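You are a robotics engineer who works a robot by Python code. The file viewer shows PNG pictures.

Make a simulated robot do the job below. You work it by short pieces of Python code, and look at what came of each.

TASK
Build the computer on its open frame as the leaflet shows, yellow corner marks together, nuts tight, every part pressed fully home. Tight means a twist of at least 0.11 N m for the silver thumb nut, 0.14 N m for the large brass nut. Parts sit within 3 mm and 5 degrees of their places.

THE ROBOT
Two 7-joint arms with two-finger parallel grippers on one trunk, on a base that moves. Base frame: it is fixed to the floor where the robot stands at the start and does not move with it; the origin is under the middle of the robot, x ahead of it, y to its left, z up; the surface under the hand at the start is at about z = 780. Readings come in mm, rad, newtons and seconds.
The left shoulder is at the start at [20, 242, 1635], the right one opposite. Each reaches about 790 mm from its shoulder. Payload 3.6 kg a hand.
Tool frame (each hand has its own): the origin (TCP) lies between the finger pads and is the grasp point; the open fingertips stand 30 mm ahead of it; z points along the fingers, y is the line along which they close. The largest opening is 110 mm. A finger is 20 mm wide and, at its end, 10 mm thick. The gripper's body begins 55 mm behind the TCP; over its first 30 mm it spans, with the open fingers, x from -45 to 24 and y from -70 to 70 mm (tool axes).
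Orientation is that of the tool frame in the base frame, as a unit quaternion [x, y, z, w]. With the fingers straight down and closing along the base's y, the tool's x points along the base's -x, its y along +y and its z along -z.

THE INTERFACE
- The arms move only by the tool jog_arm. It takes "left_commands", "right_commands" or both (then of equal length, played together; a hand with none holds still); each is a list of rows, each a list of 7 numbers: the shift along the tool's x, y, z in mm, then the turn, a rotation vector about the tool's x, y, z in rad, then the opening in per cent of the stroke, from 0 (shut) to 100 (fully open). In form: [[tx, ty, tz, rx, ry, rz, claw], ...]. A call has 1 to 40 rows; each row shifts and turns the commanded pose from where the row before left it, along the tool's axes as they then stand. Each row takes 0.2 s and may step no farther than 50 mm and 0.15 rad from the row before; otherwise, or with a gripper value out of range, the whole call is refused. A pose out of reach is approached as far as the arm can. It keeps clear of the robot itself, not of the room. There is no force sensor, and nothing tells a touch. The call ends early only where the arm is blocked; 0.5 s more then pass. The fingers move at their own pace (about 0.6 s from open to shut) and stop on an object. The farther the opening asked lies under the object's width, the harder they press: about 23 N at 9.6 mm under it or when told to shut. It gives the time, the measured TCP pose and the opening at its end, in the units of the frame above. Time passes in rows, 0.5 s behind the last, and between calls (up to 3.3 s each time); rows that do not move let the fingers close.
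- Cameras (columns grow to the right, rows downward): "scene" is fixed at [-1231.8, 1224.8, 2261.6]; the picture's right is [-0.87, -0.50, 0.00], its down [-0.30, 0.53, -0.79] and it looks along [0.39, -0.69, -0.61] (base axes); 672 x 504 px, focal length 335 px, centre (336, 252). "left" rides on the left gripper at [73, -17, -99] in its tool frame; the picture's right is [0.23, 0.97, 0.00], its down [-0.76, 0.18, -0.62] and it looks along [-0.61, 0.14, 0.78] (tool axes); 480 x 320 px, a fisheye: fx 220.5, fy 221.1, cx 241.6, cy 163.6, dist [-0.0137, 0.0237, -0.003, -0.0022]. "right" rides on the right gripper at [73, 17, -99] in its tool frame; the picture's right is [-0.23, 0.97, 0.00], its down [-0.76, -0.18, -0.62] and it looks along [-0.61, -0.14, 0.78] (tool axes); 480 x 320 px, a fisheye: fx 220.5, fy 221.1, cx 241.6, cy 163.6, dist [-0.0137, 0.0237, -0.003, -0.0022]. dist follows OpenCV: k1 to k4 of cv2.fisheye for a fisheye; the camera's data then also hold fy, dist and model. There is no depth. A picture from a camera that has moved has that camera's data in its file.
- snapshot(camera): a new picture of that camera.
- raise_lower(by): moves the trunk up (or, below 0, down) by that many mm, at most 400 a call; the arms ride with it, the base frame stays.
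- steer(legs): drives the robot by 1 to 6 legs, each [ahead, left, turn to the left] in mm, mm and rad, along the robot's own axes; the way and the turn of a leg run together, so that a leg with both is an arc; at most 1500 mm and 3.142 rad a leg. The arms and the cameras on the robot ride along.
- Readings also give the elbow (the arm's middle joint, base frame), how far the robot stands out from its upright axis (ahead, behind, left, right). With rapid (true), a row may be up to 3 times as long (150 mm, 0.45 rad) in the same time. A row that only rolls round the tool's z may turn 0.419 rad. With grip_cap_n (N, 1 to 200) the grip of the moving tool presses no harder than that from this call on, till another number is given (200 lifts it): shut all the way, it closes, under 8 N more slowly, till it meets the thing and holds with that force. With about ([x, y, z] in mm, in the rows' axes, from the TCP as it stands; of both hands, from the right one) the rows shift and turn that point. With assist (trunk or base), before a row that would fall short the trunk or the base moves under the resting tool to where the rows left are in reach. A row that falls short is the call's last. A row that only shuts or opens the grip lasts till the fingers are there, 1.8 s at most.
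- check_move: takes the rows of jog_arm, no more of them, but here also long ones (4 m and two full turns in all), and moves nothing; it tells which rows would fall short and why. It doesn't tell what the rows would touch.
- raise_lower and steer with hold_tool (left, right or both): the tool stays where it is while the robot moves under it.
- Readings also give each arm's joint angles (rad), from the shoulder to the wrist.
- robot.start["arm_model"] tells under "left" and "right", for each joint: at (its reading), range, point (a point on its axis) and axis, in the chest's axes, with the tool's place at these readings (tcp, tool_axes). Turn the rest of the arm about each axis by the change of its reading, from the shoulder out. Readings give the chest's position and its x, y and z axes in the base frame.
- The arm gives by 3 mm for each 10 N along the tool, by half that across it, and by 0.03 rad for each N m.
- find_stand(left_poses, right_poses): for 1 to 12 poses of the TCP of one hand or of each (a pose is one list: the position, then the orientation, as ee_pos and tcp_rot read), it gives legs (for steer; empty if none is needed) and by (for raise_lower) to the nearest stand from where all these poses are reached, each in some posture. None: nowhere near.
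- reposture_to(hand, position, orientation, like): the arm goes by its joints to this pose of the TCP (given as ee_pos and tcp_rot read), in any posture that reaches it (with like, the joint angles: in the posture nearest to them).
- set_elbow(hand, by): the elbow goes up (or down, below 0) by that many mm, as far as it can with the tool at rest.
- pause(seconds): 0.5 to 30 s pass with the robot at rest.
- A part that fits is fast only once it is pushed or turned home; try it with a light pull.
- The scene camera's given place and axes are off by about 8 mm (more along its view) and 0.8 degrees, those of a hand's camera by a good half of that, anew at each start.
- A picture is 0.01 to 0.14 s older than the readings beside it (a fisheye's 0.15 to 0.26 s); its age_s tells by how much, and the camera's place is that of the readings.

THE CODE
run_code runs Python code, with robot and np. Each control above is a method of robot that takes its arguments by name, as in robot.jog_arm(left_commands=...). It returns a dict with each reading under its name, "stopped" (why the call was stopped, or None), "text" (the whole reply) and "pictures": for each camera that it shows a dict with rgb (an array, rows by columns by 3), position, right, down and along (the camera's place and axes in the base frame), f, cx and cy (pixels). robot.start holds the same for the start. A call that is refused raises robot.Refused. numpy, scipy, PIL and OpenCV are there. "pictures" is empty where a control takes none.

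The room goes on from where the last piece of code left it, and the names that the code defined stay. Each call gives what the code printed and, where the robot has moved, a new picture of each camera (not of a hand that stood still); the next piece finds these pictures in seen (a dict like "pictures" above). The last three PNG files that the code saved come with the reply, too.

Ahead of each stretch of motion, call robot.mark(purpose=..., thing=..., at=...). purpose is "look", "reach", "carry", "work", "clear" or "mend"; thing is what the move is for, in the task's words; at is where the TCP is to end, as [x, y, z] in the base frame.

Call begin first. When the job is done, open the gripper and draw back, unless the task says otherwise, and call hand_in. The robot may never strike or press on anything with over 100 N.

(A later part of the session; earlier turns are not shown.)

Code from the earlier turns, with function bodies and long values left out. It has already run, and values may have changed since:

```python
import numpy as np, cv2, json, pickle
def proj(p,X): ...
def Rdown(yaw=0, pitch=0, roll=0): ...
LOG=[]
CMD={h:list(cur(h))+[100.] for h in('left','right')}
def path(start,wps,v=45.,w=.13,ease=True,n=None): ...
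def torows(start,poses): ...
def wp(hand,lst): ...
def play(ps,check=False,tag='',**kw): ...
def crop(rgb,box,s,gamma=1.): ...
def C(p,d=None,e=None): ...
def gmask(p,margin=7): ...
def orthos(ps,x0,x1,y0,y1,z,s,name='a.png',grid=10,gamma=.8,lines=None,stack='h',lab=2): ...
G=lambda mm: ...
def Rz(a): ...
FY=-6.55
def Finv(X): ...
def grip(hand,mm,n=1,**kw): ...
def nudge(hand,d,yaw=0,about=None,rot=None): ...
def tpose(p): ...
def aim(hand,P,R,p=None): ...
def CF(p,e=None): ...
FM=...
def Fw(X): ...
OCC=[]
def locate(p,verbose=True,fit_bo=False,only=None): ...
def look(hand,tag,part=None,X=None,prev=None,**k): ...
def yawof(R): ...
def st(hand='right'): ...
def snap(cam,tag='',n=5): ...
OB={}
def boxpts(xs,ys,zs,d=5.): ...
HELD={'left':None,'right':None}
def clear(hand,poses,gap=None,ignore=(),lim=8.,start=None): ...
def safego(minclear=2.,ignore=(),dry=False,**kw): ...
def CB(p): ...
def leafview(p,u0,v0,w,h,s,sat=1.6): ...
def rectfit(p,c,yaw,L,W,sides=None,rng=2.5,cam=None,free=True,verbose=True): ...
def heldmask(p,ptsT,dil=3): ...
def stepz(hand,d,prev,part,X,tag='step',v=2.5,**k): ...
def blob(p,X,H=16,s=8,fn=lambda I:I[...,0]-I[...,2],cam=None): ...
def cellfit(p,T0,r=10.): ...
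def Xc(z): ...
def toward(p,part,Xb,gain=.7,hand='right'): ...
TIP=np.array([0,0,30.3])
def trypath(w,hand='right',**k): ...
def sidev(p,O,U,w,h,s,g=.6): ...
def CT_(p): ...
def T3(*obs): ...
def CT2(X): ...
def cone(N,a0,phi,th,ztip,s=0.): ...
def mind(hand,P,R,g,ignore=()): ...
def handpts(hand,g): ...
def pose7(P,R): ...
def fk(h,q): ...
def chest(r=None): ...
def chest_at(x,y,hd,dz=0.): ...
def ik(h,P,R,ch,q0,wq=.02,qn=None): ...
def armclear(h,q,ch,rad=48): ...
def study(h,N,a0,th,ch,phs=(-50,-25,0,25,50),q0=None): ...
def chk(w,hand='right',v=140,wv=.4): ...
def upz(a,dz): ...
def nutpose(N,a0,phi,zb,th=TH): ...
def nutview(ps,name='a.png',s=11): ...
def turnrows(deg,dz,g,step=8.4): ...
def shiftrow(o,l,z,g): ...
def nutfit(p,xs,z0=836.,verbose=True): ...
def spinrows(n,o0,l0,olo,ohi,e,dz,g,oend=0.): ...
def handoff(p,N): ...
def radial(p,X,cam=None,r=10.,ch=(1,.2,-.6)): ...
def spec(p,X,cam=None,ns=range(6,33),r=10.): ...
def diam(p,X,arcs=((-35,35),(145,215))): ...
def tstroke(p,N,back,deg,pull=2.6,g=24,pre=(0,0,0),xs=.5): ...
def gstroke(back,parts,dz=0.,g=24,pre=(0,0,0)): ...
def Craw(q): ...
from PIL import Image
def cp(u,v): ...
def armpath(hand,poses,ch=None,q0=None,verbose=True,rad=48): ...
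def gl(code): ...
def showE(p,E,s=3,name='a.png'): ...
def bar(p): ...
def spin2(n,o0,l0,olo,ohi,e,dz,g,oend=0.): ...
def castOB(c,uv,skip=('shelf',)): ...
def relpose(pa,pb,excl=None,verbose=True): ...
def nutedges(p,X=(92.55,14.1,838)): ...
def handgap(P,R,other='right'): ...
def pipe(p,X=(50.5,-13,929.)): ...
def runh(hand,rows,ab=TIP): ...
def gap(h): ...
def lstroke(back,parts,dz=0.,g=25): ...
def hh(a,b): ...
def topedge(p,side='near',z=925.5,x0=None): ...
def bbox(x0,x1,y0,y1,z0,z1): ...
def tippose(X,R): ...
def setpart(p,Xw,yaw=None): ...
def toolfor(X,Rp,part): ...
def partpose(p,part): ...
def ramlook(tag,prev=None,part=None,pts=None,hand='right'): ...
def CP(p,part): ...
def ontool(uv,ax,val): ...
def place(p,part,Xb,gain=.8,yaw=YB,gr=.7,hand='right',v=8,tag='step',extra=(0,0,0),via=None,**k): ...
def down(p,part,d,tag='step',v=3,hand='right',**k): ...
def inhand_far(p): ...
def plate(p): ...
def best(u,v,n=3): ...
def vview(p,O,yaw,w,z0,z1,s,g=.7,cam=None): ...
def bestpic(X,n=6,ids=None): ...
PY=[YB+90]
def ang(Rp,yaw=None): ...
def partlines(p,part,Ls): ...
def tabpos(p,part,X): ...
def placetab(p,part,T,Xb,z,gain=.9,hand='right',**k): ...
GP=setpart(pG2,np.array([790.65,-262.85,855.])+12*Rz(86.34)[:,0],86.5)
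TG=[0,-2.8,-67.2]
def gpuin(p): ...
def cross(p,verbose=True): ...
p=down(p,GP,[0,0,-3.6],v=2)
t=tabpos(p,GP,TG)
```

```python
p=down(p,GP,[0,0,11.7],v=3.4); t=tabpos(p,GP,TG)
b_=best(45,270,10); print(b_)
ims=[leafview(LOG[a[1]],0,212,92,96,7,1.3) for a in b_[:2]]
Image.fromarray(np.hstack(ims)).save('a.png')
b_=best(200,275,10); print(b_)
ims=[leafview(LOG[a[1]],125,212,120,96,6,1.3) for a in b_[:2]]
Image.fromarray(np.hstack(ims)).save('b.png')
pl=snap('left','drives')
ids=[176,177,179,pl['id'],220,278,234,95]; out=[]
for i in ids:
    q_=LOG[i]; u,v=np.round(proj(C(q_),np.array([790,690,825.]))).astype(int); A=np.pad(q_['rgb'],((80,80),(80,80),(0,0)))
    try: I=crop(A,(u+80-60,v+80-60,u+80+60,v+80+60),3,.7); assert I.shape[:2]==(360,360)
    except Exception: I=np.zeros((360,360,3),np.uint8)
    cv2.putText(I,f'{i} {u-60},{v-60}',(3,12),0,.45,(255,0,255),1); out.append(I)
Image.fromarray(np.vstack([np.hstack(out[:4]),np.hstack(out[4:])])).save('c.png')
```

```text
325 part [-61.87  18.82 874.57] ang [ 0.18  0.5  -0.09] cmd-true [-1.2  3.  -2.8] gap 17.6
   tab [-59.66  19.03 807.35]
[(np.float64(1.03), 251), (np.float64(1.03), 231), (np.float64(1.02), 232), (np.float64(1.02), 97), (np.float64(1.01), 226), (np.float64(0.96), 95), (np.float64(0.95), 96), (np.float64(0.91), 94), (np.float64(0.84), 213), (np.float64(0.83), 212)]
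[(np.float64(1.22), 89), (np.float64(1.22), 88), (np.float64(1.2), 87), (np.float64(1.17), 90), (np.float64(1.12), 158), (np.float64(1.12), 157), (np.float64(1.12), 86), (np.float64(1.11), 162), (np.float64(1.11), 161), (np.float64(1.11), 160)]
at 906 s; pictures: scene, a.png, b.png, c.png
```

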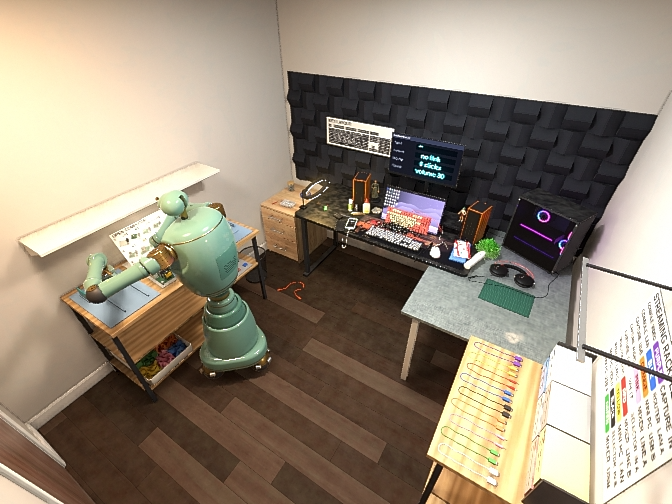

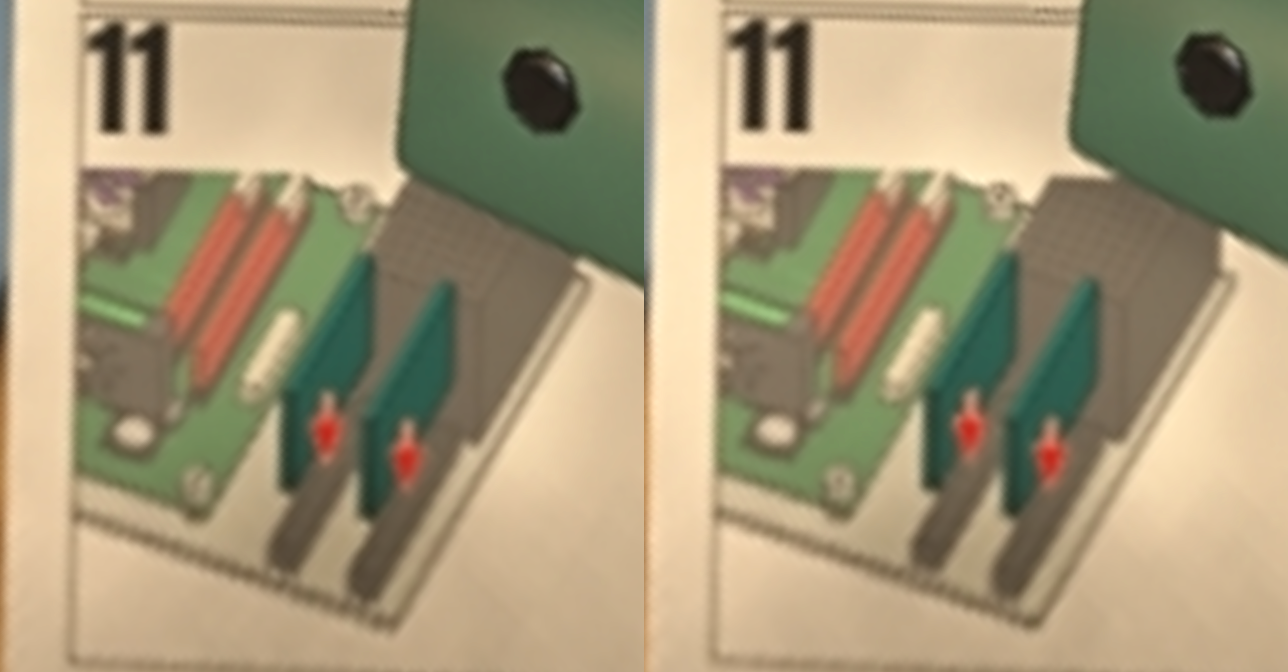

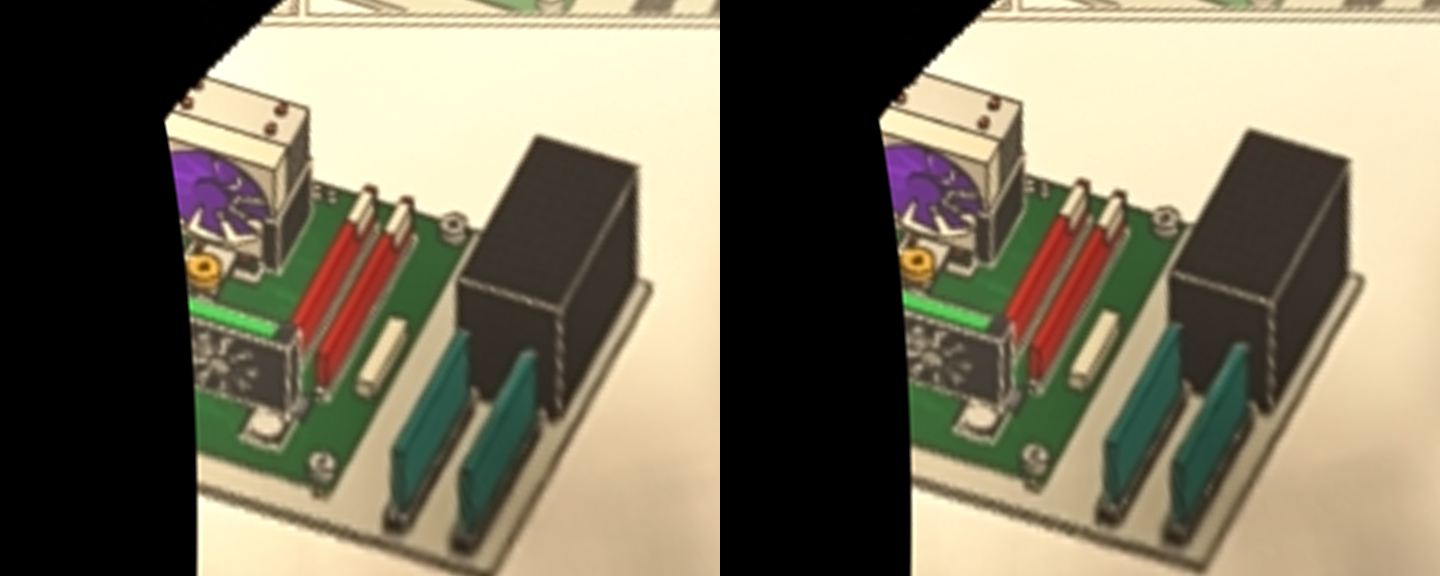

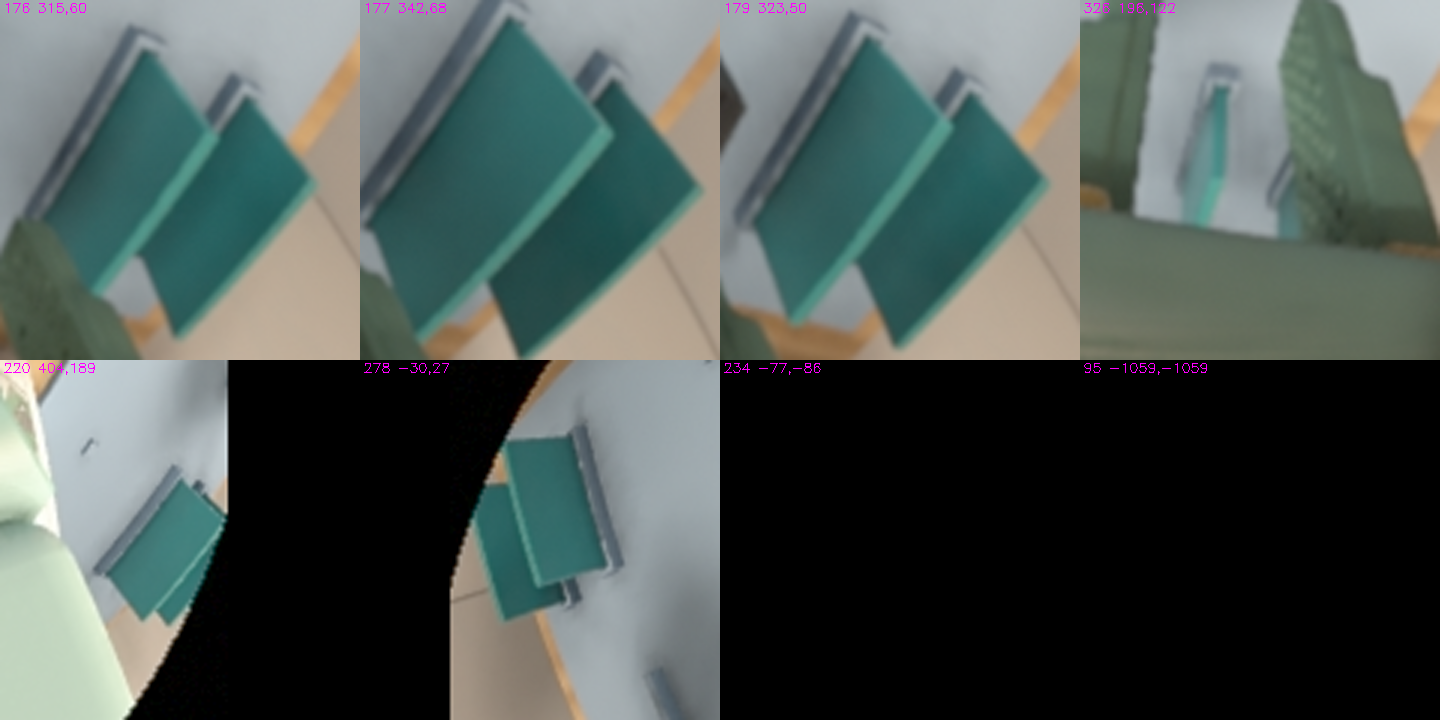

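```python
def px(i,o,u,v,k): return (i,o[0]+(u-360*(k%4))/3,o[1]+(v-360*(k//4))/3)
o176,o177,o179,o326,o278,o220=(315,60),(342,68),(323,50),(193,122),(-30,27),(404,189)
print('A near top'); T3(px(176,o176,215,133,0),px(177,o177,608,130,1),px(179,o179,950,126,2),px(326,o326,1217,178,3),px(278,o278,541,584,5))
print('A far top'); T3(px(176,o176,98,293,0),px(179,o179,796,322,2),px(278,o278,503,443,5),px(220,o220,146,619,4))
print('B near top'); T3(px(176,o176,314,181,0),px(177,o177,700,186,1),px(179,o179,1046,181,2),px(278,o278,503,620,5))
print('B far top'); T3(px(176,o176,179,338,0),px(179,o179,899,347,2),px(220,o220,168,625,4))
print('A near low'); T3(px(176,o176,148,50,0),px(179,o179,871,38,2),px(326,o326,1221,87,3),px(278,o278,607,565,5))
print(FM); print(Fw(np.array([-61.8,-152.5,809.5])),Fw(np.array([-61.8,-194.5,809.5])),FY)
def bestF(X,n=6):
    out=[]
    for q_ in LOG[1:]:
        if 'e' not in q_ or q_['cam']!='right': continue
        c=C(q_); uv=proj(c,X)
        if not(45<uv[0]<435 and 45<uv[1]<275) or gmask(q_,10)[int(uv[1]),int(uv[0])]: continue
        d=c['position']-X; out.append((round(np.linalg.norm(d)**3/d[2]**2),q_['id'],CF(q_)['position'].round().tolist()))
    return sorted(out)[:n]
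b1=bestF(Fw(np.array([-62,-173,809.5])),40); print(b1[:12])
ids=[b1[0][1],b1[5][1],278,286]
orthos([CF(LOG[i]) for i in ids],-122,2,-208,-140,809.5,5.3,'a.png',5,gamma=.4);
```

```text
A near top
[746.9 657.1 860.8] [array([-1.1, -0.3]), array([-0.2,  0.5]), array([-2.4, -1.7]), array([1.1, 1.6]), array([-0.2,  1.3])]
A far top
[846.6 661.6 854.7] [array([-3.8,  6.3]), array([ 2. , -1.2]), array([0.4, 2.6]), array([-0.6, -1.2])]
B near top
[751.1 718.1 859.1] [array([-0.2,  0.2]), array([-0.2,  1.7]), array([-0.8,  0. ]), array([0.5, 1.1])]
B far top
[851.1 718.4 856.8] [array([0.3, 0.2]), array([-0.5,  0.9]), array([ 0. , -0.6])]
A near low
[747.7 656.  803.4] [array([-0.7, -0.3]), array([-1.5,  0. ]), array([0.7, 0.7]), array([-0.1,  1. ])]
{'plate': [np.float64(-121.51627928130162), np.float64(122.17893308110548), np.float64(-214.16359159038765), np.float64(122.2233838207926), np.float64(785.5653474922766), np.float64(792.5176238747987)], 'psu': [np.float64(1.2600879278007435), np.float64(119.65558425858067), np.float64(-207.0531840907968), np.float64(-144.05810342151602), np.float64(792.5176238747987), np.float64(892.2430607532409)], 'rail1': [np.float64(-115.34587638842751), np.float64(-8.387442259010955), np.float64(-159.3731096157602), np.float64(-145.4979131624869), np.float64(792.5176238747987), np.float64(809.4453152910307)], 'rail2': [np.float64(-115.17792705861385), np.float64(-8.115252875394884), np.float64(-201.41657908222007), np.float64(-187.67501134662749), np.float64(792.5176238747987), np.float64(809.6811521638386)]}
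[495.108 150.645 809.5  ] [490.317 108.919 809.5  ] -6.55
[(171, 44, [-30.0, -123.0, 937.0]), (172, 50, [-30.0, -123.0, 939.0]), (218, 79, [-145.0, -161.0, 936.0]), (226, 78, [-146.0, -157.0, 952.0]), (279, 18, [7.0, -219.0, 1043.0]), (282, 4, [-130.0, -218.0, 1049.0]), (294, 81, [-42.0, -284.0, 972.0]), (323, 33, [-43.0, -51.0, 965.0]), (336, 187, [29.0, -257.0, 1040.0]), (336, 190, [28.0, -257.0, 1040.0]), (337, 183, [29.0, -257.0, 1039.0]), (338, 34, [-45.0, -49.0, 950.0])]
at 906 s; pictures: a.png
```

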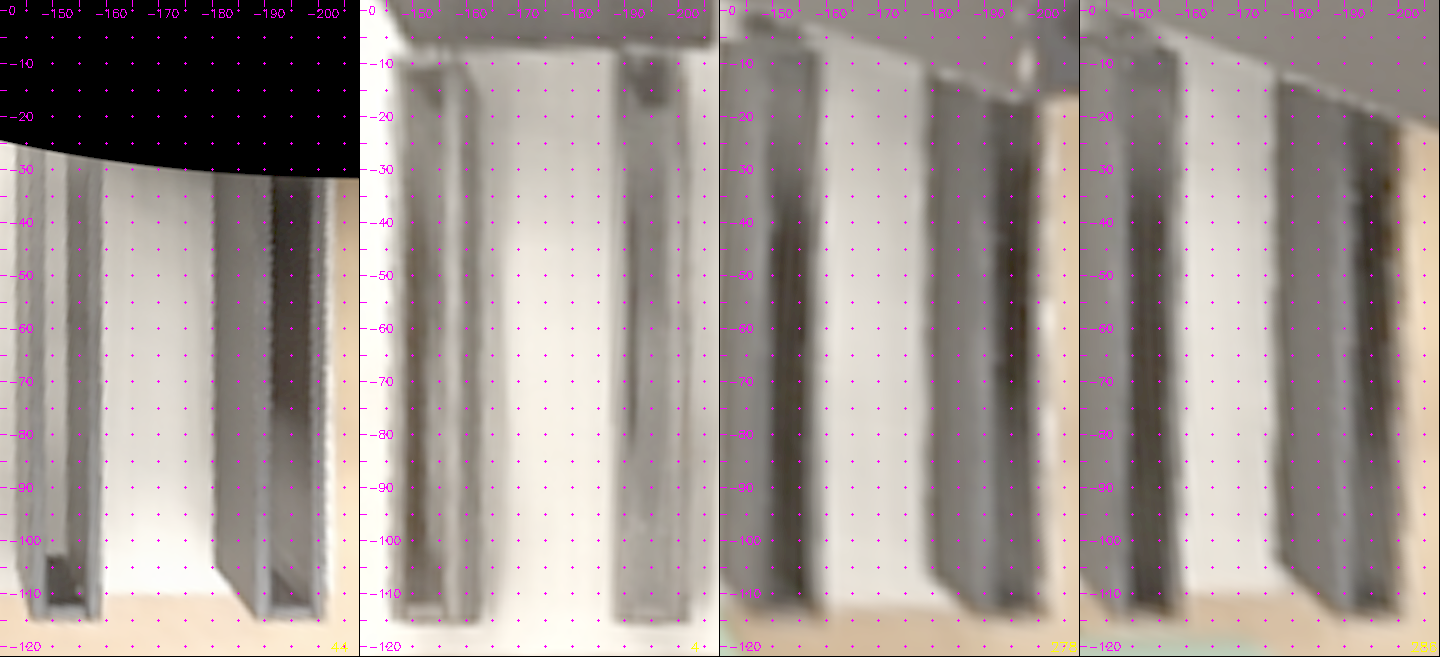

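```python
HELD['right']=None
OB['gpuS']=bbox(-71.5,-52.5,-68,84,815,875); OB['gpuSb']=bbox(-74,-50,82,84.5,815,884); OCC.append(('B',[-72,-52,-69,85,807,882,322]))
OB['driveA']=dict(c=np.array([797,654,823.]),h=np.array([50,3.5,35.]),R=Rz(-3.5)); OB['driveB']=dict(c=np.array([801,715,823.]),h=np.array([50,3.5,35.]),R=Rz(-3.5))
for th in(14,17,20):
    Rg=Rdown(-3.5,th); Rd=Rdown(FY,th); print(th)
    w=[(tippose([797,654,885],Rg),Rg,G(30)),(tippose([797,654,846],Rg),Rg),(tippose([801,715,846],Rg),Rg),(tippose([801,715,870],Rg),Rg),(np.array([640,560,975.]),Rg),(np.array([520,340,985.]),Rd),(tippose(Fw(np.array([-61.8,-194.5,953])),Rd),Rd),(tippose(Fw(np.array([-61.8,-194.5,848])),Rd),Rd)]
    chk(w,'left',45,.13); o=armpath('left',path(CMD['left'],wp('left',w),45,.13),verbose=False); print(o[-1], max(a[5][3] for a in o),min(a[5][3] for a in o))
```

```text
14
left hand would fall short: row 19, 20, 21, 22, 23, 24, 25, 26, 27 (row 19: the arm would meet the other arm; short by 9.0 mm and 0.0 rad; no clear posture reaches the last pose from here; it does with the base 0.0 mm ahead and -100.0 to the left and the trunk moved by 150.0; with assist the robot looks for a place from which the rows are in reach)
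arm min (12, 25, 'shelf')
(31, 107, 'psu', np.float64(0.5), [458.0, 401.0, 1011.0], [1.08, -0.36, -1.57, 1.61, 1.53, -2.26, 2.37]) 2.28 0.59
17
left hand would fall short: row 19, 20, 21, 22, 23, 24, 25, 26, 27 (row 19: the arm would meet the other arm; short by 10.0 mm and 0.0 rad; no clear posture reaches the last pose from here; it does with the base 0.0 mm ahead and -100.0 to the left and the trunk moved by 150.0; with assist the robot looks for a place from which the rows are in reach)
arm min (12, 32, 'shelf')
(31, 111, 'psu', np.float64(0.2), [451.0, 400.0, 1001.0], [1.04, -0.36, -1.57, 1.64, 1.48, -2.32, 2.4]) 2.32 0.72
20
left hand would fall short: row 19, 20, 21, 22, 23, 24, 25, 26, 27 (row 19: the arm would meet the other arm; short by 10.0 mm and 0.0 rad; no clear posture reaches the last pose from here; it does with the base 0.0 mm ahead and -100.0 to the left and the trunk moved by 150.0; with assist the robot looks for a place from which the rows are in reach)
arm min (12, 40, 'shelf')
(31, 115, 'psu', np.float64(0.0), [446.0, 399.0, 995.0], [1.01, -0.36, -1.59, 1.66, 1.43, -2.35, 2.42]) 2.35 0.82
at 906 s; pictures: scene
```

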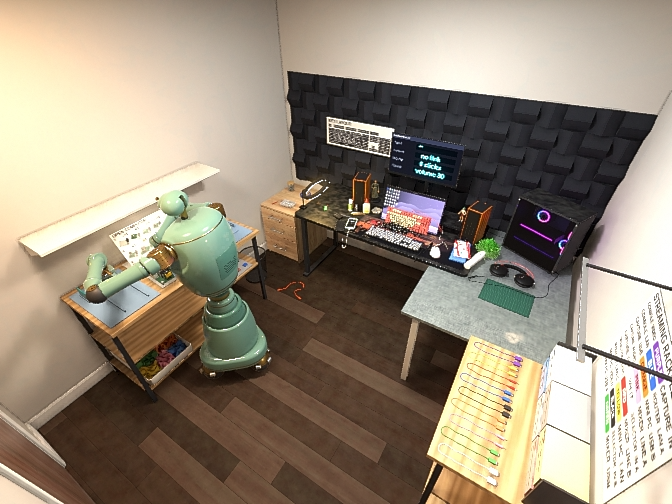

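```python
Pc,Rc0,_=CMD['right']; Ro=Rdown(84,20); Po=np.array([600,-75,935.])
wr=[(Pc+[0,0,36],Rc0,G(28)),(np.array([555,190,948.]),Rc0,G(28)),(np.array([595,50,950.]),Rdown(84,8),G(30)),(Po,Ro,G(40))]
sv=CMD['right'][2]; CMD['right'][2]=G(28); prr=[(Pc+[0,0,10],Rc0,G(28))]+path(CMD['right'],wp('right',wr),40,.13); CMD['right'][2]=sv
DT=14; Rg=Rdown(-3.5,DT); Ph=tippose([797,654,880],Rg)+[1,-.5,1.5]
pll=path(CMD['left'],wp('left',[(Ph,Rg,G(28))]),20,.1)
armpath('right',prr,verbose=False); c1=clear('right',prr,lim=15); armpath('left',pll,verbose=False); c2=clear('left',pll,lim=15)
t1=robot.check_move(right_commands=torows(CMD['right'],prr))['text']; t2=robot.check_move(left_commands=torows(CMD['left'],pll))['text']; print(t1,t2)
if c1>1 and c2>5 and 'every' in t1 and 'every' in t2:
    robot.mark(purpose='clear',thing='graphics card',at=[float(a) for a in Po]); grip('right',28,2)
    pg=look('right','gpu done',prev=p); rectfit(pg,[-62,7,874.6],90,126.6,10.2,cam=CB(pg),sides={'+y':[(-58,-10)],'-y':[(-58,-10)],'-x':[(-3,3)],'+x':[(-3,3)]})
    robot.mark(purpose='reach',thing='drive',at=[float(a) for a in Ph])
    play({'left':pll+[pll[-1]]*3,'right':prr}); st('left'); st()
    pD=snap('left','driveA hover'); pO=look('right','obs')
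    Image.fromarray(np.vstack([pD['rgb'],pO['rgb']])).resize((960,1280),Image.LANCZOS).save('a.png')
    for th in(14,):
        Rd=Rdown(FY,th)
        w=[(tippose([797,654,846],Rg),Rg),(tippose([801,715,846],Rg),Rg),(tippose([801,715,870],Rg),Rg),(np.array([640,560,975.]),Rg),(np.array([520,340,985.]),Rd),(tippose(Fw(np.array([-61.8,-194.5,953])),Rd),Rd),(tippose(Fw(np.array([-61.8,-194.5,838])),Rd),Rd)]
        chk(w,'left',45,.13)
```

```text
arm min (2, 28, 'shelf')
right clearance <15: {('finger', 'cardS'): (3.1, 0), ('finger', 'gpuS'): (4.1, 0), ('finger', 'fanS'): (13.7, 3)} of 15 rows
arm min (7, 36, 'shelf')
left clearance <15: none of 12 rows
every row is in reach every row is in reach
loc 327 n 63 med 0.23 e [ 0.   -0.84  0.76] [-0.05  0.04  0.02] sd [0.29 0.36 0.38]
rect 327 [-62.08   6.35 874.6 ] yaw 90.10 L 126.01 W 10.06 med 0.01 n 44
left [791.2 653.1 908.3] yaw -3.7 c-m [-0.5  0.8  2.6] [-0.35 -0.55  0.15] gap 28.2 q7 0.585 bow -0.1512 None
right [602.8 -78.  937.9] yaw 84.4 c-m [-2.8  3.  -2.9] [-0.12  0.39 -0.25] gap 39.5 q7 -0.548 bow -0.1512 None
loc 329 n 154 med 0.4 e [ 0.7  -0.98  0.88] [0.   0.09 0.03] sd [0.5  0.49 0.48]
left hand would fall short: row 18, 19, 20, 21, 22, 23 (row 18: the arm would meet the robot's body; short by 20.0 mm and 0.0 rad; another posture of the arm reaches the last pose; with assist the robot looks for a place from which the rows are in reach)
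at 910 s; pictures: scene, right, left, a.png
```

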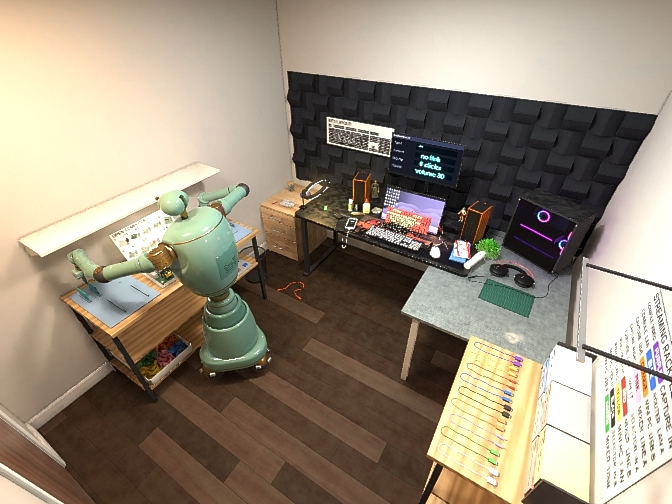

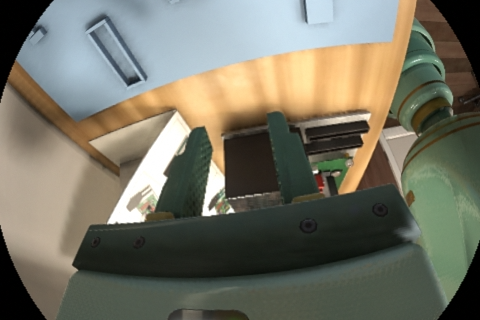

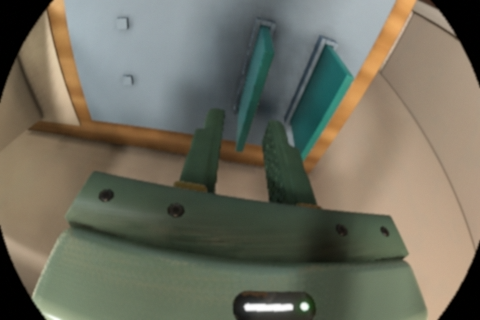

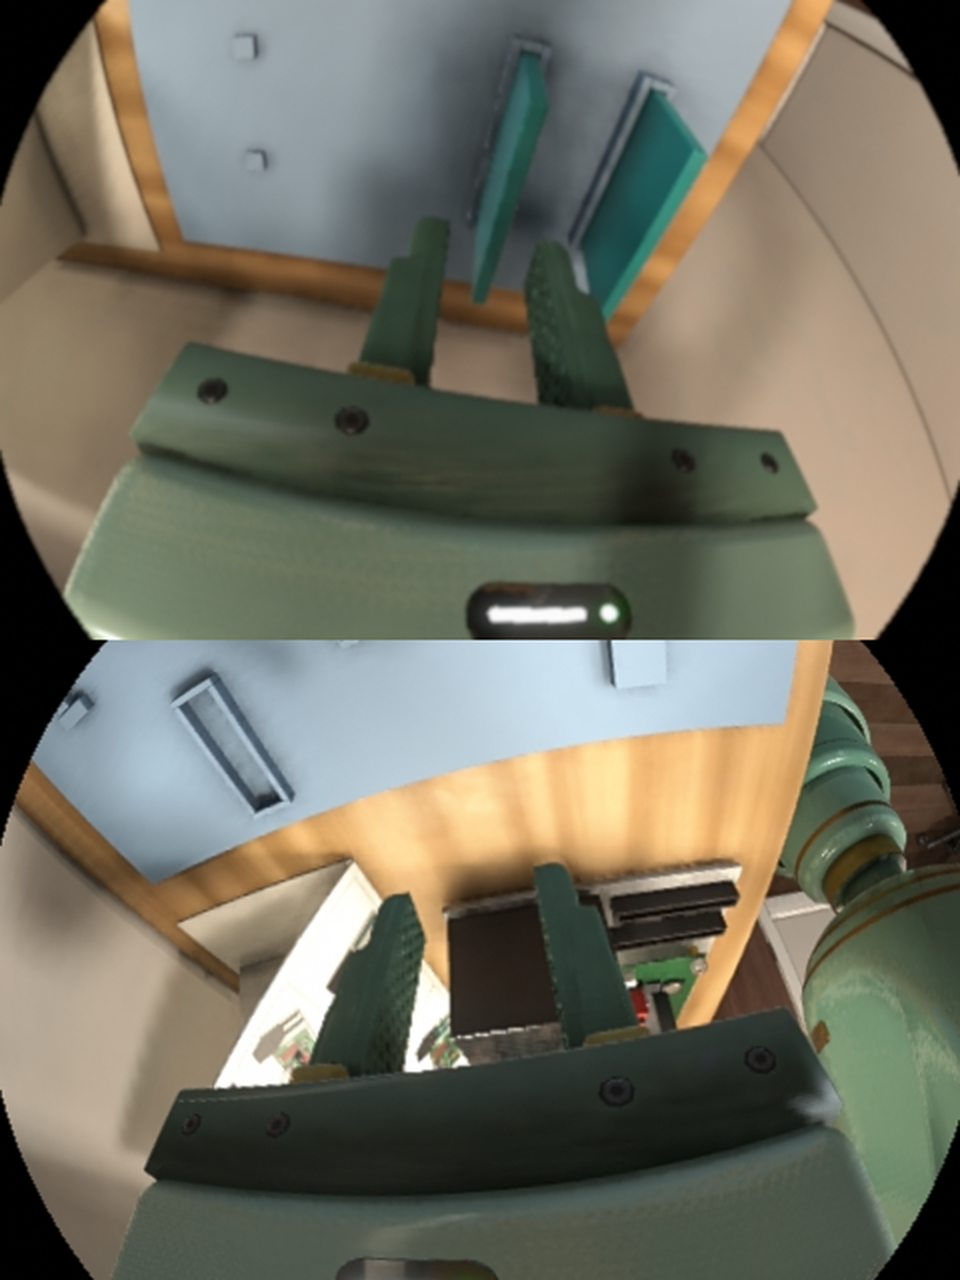

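```python
Rd=Rdown(FY,DT)
def tryp(w):
    pp=path(CMD['left'],wp('left',w),45,.13,False); t=robot.check_move(left_commands=torows(CMD['left'],pp))['text']
    import re; m=re.search(r'\(row (\d+)',t); print(t[:330], pp[int(m.group(1))-1][0].round() if m else '',len(pp)); return pp
for rail in(-194.5,-152.45):
  for xm,zm in((600,1035),(560,1035)):
    w=[(np.array([660,560,1000.]),Rg),(np.array([xm+15,420,zm]),Rd),(np.array([xm,230,zm]),Rd),(tippose(Fw(np.array([-61.8,rail,953])),Rd),Rd),(tippose(Fw(np.array([-61.8,rail,838])),Rd),Rd)]
    pp=tryp(w)
o=armpath('left',pp)
```

```text
every row is in reach  21
every row is in reach  21
left hand would fall short: row 18 (row 18: the arm would meet the robot's body; short by 4.0 mm and 0.0 rad; another posture of the arm reaches the last pose; with assist the robot looks for a place from which the rows are in reach) [488. 152. 982.] 21
left hand would fall short: row 17 (row 17: the arm would meet the robot's body; short by 12.0 mm and 0.0 rad; another posture of the arm reaches the last pose; with assist the robot looks for a place from which the rows are in reach) [488. 152. 982.] 20
(0, 29, 'shelf', np.float64(0.0), [437.0, 702.0, 1104.0], [1.4, 0.64, -1.19, 1.19, 1.71, -1.67, 0.77])
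(2, 2, 'shelf', np.float64(0.0), [410.0, 730.0, 1111.0], [1.39, 0.76, -1.17, 1.56, 1.79, -1.83, 1.08])
(4, 32, 'shelf', np.float64(0.0), [397.0, 743.0, 1120.0], [1.41, 0.82, -1.15, 1.85, 1.91, -1.99, 1.37])
(6, 67, 'shelf', np.float64(0.0), [418.0, 725.0, 1121.0], [1.43, 0.74, -1.15, 2.06, 2.02, -2.15, 1.7])
(8, 102, 'shelf', np.float64(0.0), [454.0, 688.0, 1124.0], [1.48, 0.57, -1.16, 2.19, 2.17, -2.32, 2.06])
(10, 106, 'shelf', np.float64(0.0), [494.0, 621.0, 1124.0], [1.5, 0.32, -1.22, 2.11, 2.18, -2.39, 2.28])
(12, 110, 'shelf', np.float64(0.0), [517.0, 548.0, 1129.0], [1.53, 0.08, -1.28, 1.97, 2.16, -2.41, 2.4])
(14, 118, 'shelf', np.float64(0.0), [520.0, 487.0, 1125.0], [1.52, -0.11, -1.36, 1.88, 2.09, -2.38, 2.49])
(16, 145, 'shelf', np.float64(0.0), [511.0, 432.0, 1111.0], [1.47, -0.28, -1.48, 1.84, 1.99, -2.32, 2.6])
(18, 129, 'psu', np.float64(0.0), [502.0, 440.0, 1076.0], [1.37, -0.25, -1.65, 1.79, 1.71, -2.09, 2.45])
(19, 100, 'psu', np.float64(0.0), [496.0, 441.0, 1060.0], [1.32, -0.25, -1.74, 1.75, 1.59, -1.98, 2.38])
arm min (2, 2, 'shelf')
at 910 s; pictures: scene
```

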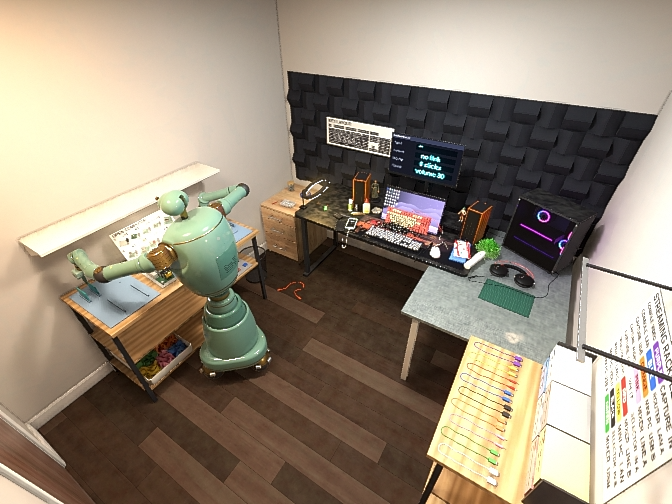

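```python
cD=C(pD); print(cD['position'].round(1))
orthos([pD],735,865,630,735,857.8,6,'a.png',10,gamma=.6)
def hview(p,O,yaw,w,z0,z1,s,g=.7,cam=None): return vview(p,O,yaw+90,w,z0,z1,s,g,cam)
Image.fromarray(np.vstack([np.hstack([hview(LOG[i],(797,y_),-3.5,130,780,870,4.5) for i in ids]) for y_,ids in((651,(176,179)),(712,(176,179)),(712,(pD['id'],278)))])).save('b.png')
for th in(6,9):
    Rg=Rdown(-3.5,th); Rd=Rdown(FY,th)
    w=[(tippose([797,654,846],Rg),Rg),(tippose([797,654,870],Rg),Rg),(np.array([660,580,935.]),Rg),(np.array([600,450,1035]),Rd),(np.array([570,230,1035]),Rd),(tippose(Fw(np.array([-61.8,-152.45,945])),Rd),Rd),(tippose(Fw(np.array([-61.8,-152.45,838])),Rd),Rd)]
    pp=tryp(w); o=armpath('left',pp,verbose=False)
```

```text
[697.1 639.6 990.5]
every row is in reach  22
arm min (5, 30, 'shelf')
every row is in reach  21
arm min (4, 35, 'shelf')
at 910 s; pictures: scene, a.png, b.png
```

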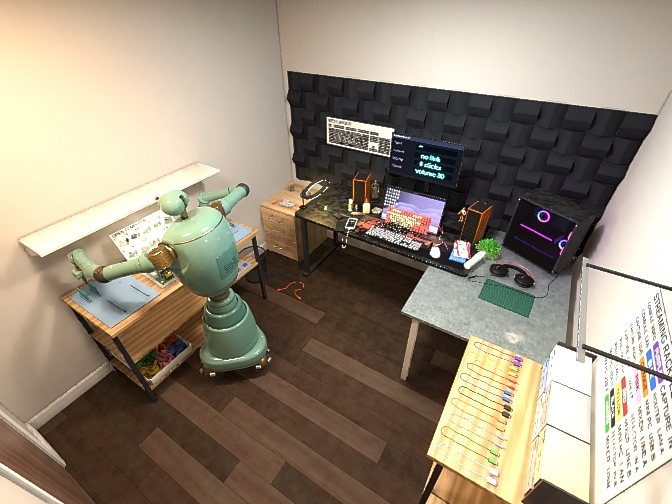

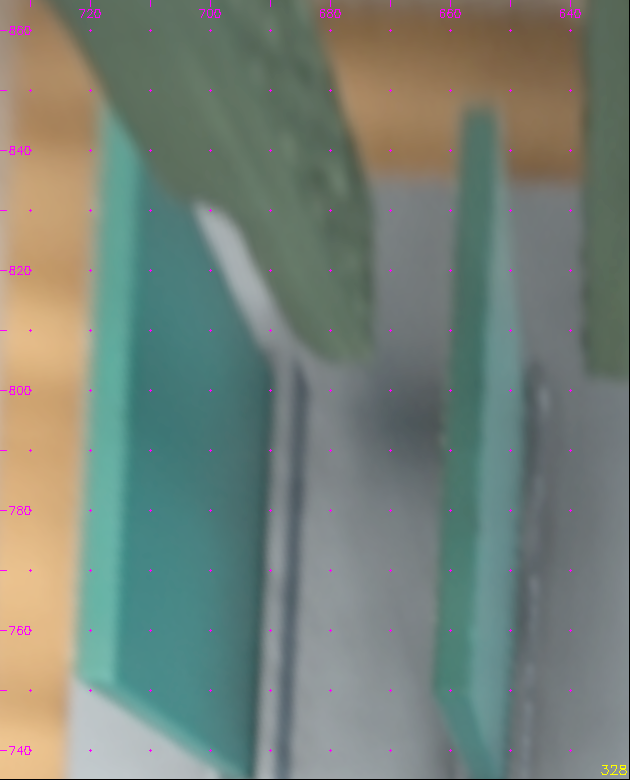

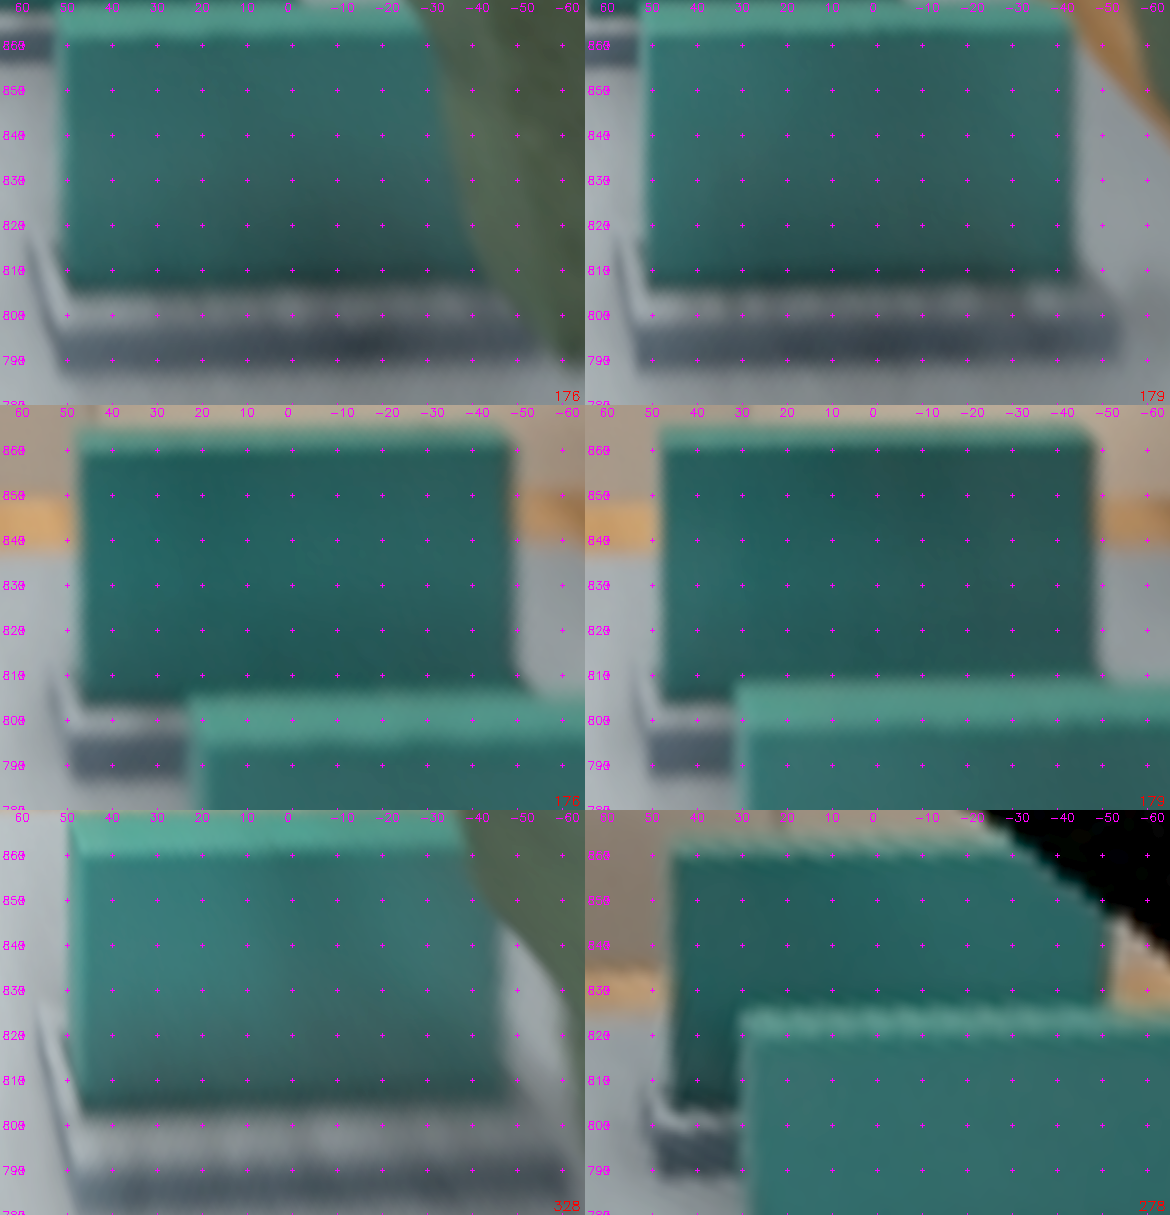

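```python
DT=8; Rg=Rdown(-3.0,DT); OB['driveA']=dict(c=np.array([798.5,657.3,823.]),h=np.array([50,3.5,35.]),R=Rz(-3)); OB['driveB']=dict(c=np.array([801,717,823.]),h=np.array([50,3.5,35.]),R=Rz(-3))
Pg,Rg_=aim('left',tippose([798.5,657.3,845.5],Rg),Rg,pD)
w=[(Pg+[0,0,18],Rg_,G(24)),(Pg,Rg_,G(22))]; armpath('left',path(CMD['left'],wp('left',w),12,.1),verbose=False)
ok=safego(left=w,v=12,w=.08,minclear=3,hold=3); st('left')
pD1=snap('left','driveA low'); P,R=tpose(pD1); print((P+R@TIP).round(2),yawof(R))
orthos([pD,pD1],735,865,635,680,857.8,7,'a.png',5,gamma=.6)
Image.fromarray(pD1['rgb']).resize((1440,960),Image.LANCZOS).save('b.png')
```

```text
arm min (0, 48, 'shelf')
left clearance <8: {('finger', 'driveA'): (7.1, 5)} of 6 rows
every row is in reach
left [794.3 658.2 876.9] yaw -3.0 c-m [-0.1  0.8  0.9] [-0.25 -0.27  0.14] gap 22.6 q7 0.447 bow -0.1512 None
[797.85 657.51 846.59] -3.031799463007505
at 912 s; pictures: scene, left, a.png, b.png
```

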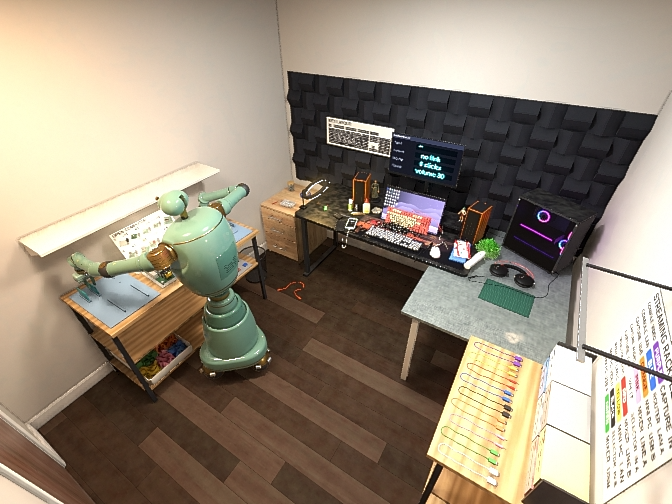

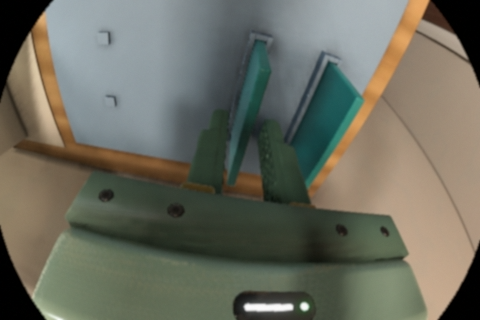

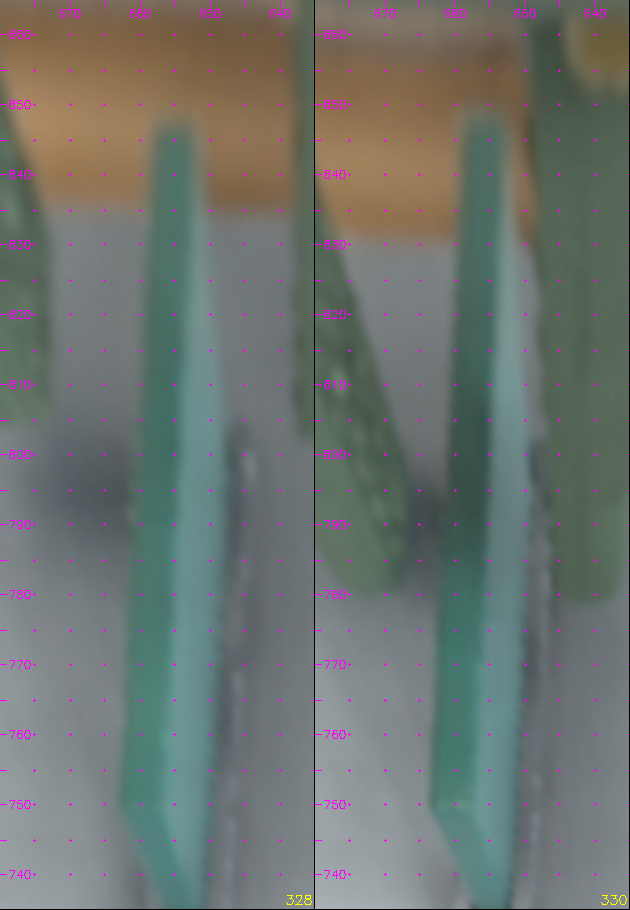

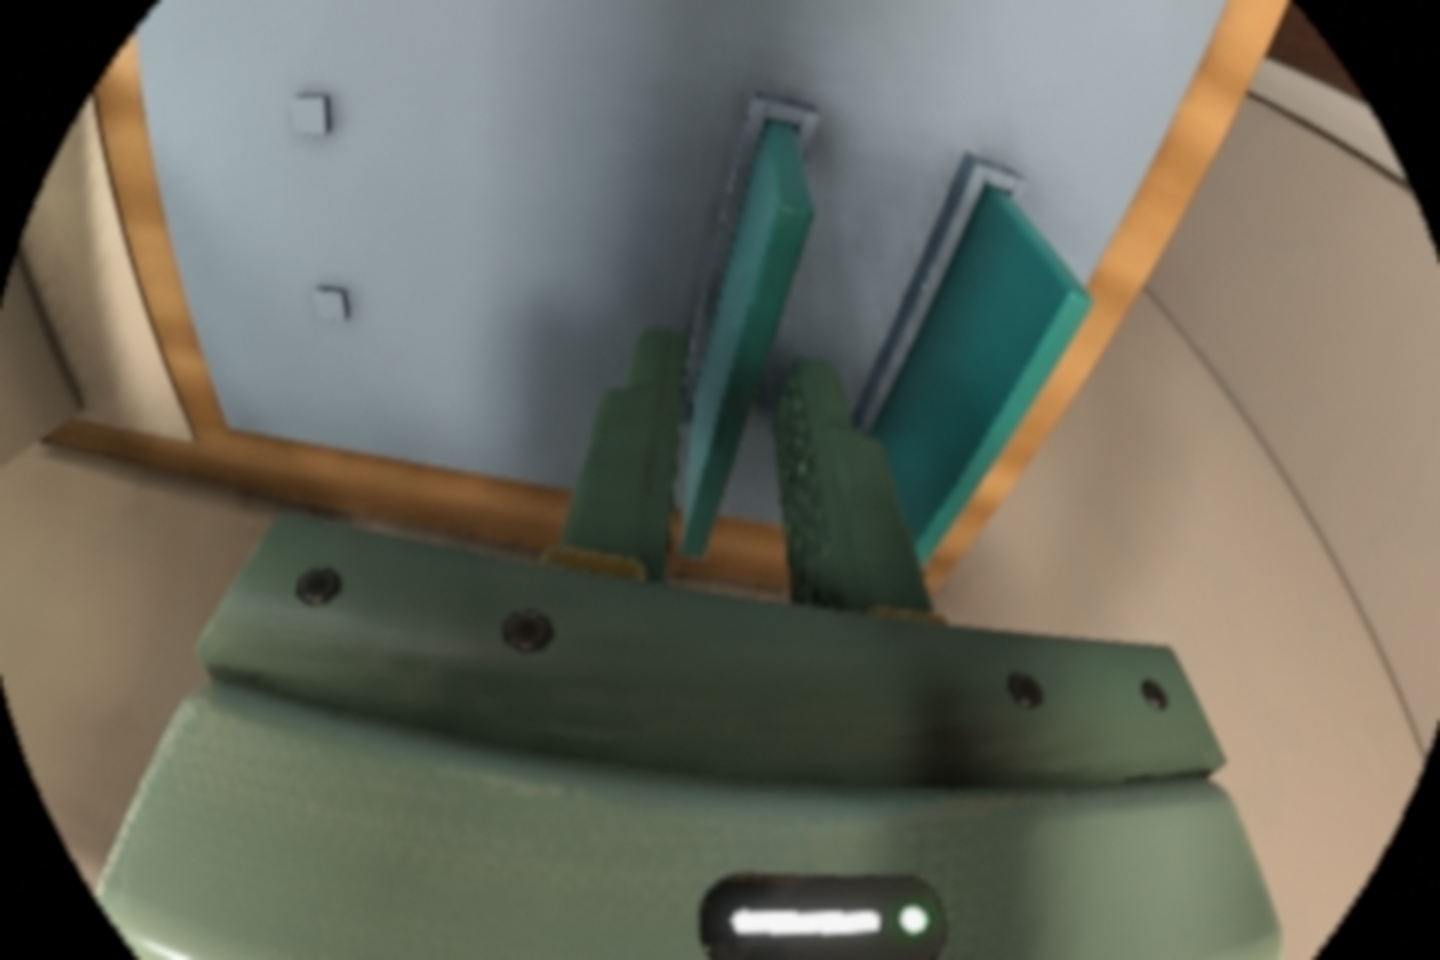

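```python
Pn_,Rn_=nudge('left',[1.8,0,0])
play({'left':[(Pn_,Rn_,G(18)),(Pn_,Rn_,G(13)),(Pn_,Rn_,G(9)),(Pn_,Rn_,G(5)),(Pn_,Rn_,0),(Pn_,Rn_,0),(Pn_,Rn_,0)]}); st('left')
pD2=snap('left','driveA grip'); P,R=tpose(pD2); print((P+R@TIP).round(2),yawof(R))
def drivefit(p,z=857.4,x0=749.9,y0=660.,name='a.png'):
    orthos([p],x0-25,x0+45,y0-22,y0+22,z,12,name,5,gamma=.6)
drivefit(pD2)
```

```text
left [797.  658.5 876.4] yaw -3.0 c-m [-1.   0.5  1.4] [-0.25 -0.38  0.14] gap 6.4 q7 0.417 bow -0.1512 None
[800.57 657.9  846.34] -2.9258156242364115
at 914 s; pictures: scene, left, a.png
```

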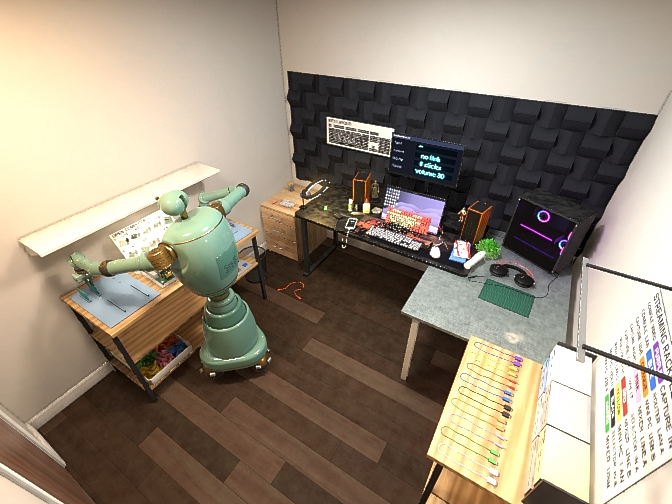

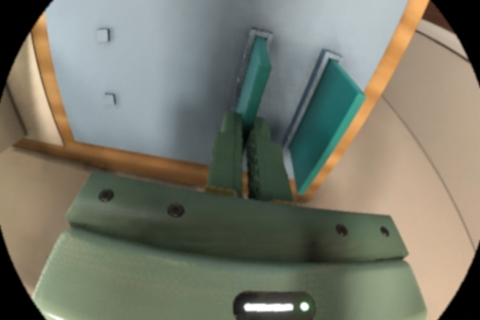

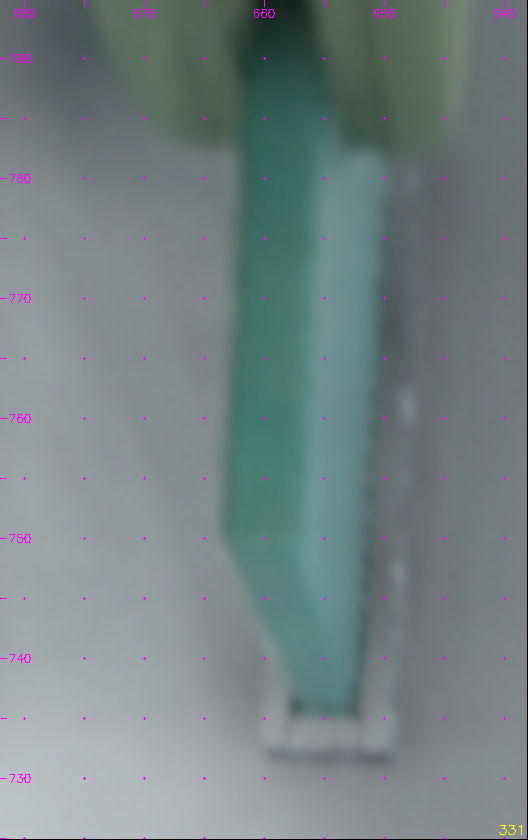

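```python
PY[0]=FY
DA=setpart(pD2,[800,657.8,857.4],-3.); print(DA[0].round(2),DA[1].round(3)); DA[0][1]=0
HELD['left']=boxpts((-50,50),(-3.5,3.5),(-70,0),5)@DA[1].T+DA[0]; OB.pop('driveA')
def drivelook(tag,prev=None,part=None):
    part=part or DA; p=snap('left',tag)
    if prev is not None: p['e']=prev['e'].copy()
    p['mask']=heldmask(p,HELD['left']); locate(p,verbose=prev is None); X,Rp=partpose(p,part)
    print(p['id'],'top',Finv(X).round(2),'bottom',Finv(X+Rp@[0,0,-70.]).round(2),'ang',ang(Rp),'cmd-true',(CMD['left'][0]-tpose(p)[0]).round(1),'gap',p['gap']); return p
Pc,Rc0,_=CMD['left']
Ph_,Rh_=toolfor(Fw(np.array([-63,-152.45,893.])),Rz(FY),DA); Ph_=Ph_+[1,-.5,1.5]
w=[(Pc+[0,0,22],Rc0,0),(np.array([660,580,935.]),Rc0),(np.array([600,450,1035]),Rh_),(np.array([570,235,1035]),Rh_),(Ph_+[4,8,75],Rh_),(Ph_+[0,0,12],Rh_),(Ph_,Rh_)]
pp=path(CMD['left'],wp('left',w),42,.13); armpath('left',pp,verbose=False); clear('left',pp,lim=20,ignore=('table',)); print(min(hh(a,CMD['right']) for a in pp[-8:]))
robot.mark(purpose='carry',thing='drive',at=[float(a) for a in Ph_])
ok=safego(left=w,v=42,w=.13,minclear=5,ignore=('table',),hold=3); st('left')
if ok:
    pD3=drivelook('driveA over'); im,d=showE(pD3,locate(pD3)); im.save('a.png')
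```

```text
[-1.01 -0.16 19.27] [[-0.99   0.    -0.142]
 [ 0.     1.     0.   ]
 [ 0.142  0.    -0.99 ]]
arm min (3, 33, 'shelf')
left clearance <20: {('held', 'pipes'): (15.1, 14), ('held', 'psu'): (10.9, 19), ('held', 'rail1'): (15.1, 21)} of 22 rows
129.0
left clearance <8: none of 22 rows
every row is in reach
left [488.7 150.2 912.8] yaw -6.6 c-m [2.5 0.6 0.6] [-0.13 -0.11 -0.01] gap 6.4 q7 2.311 bow -0.1508 None
loc 332 n 210 med 0.3 e [ 0.88 -0.14 -0.05] [ 0.02 -0.06 -0.05] sd [0.28 0.22 0.26]
332 top [ -63.44 -153.41  894.01] bottom [ -63.65 -153.14  824.01] ang [ 0.22  0.17 -0.08] cmd-true [1.5 0.5 0.5] gap 6.4
loc 332 n 210 med 0.3 e [ 0.88 -0.14 -0.06] [ 0.02 -0.06 -0.05] sd [0.28 0.22 0.26]
at 919 s; pictures: scene, left, a.png
```

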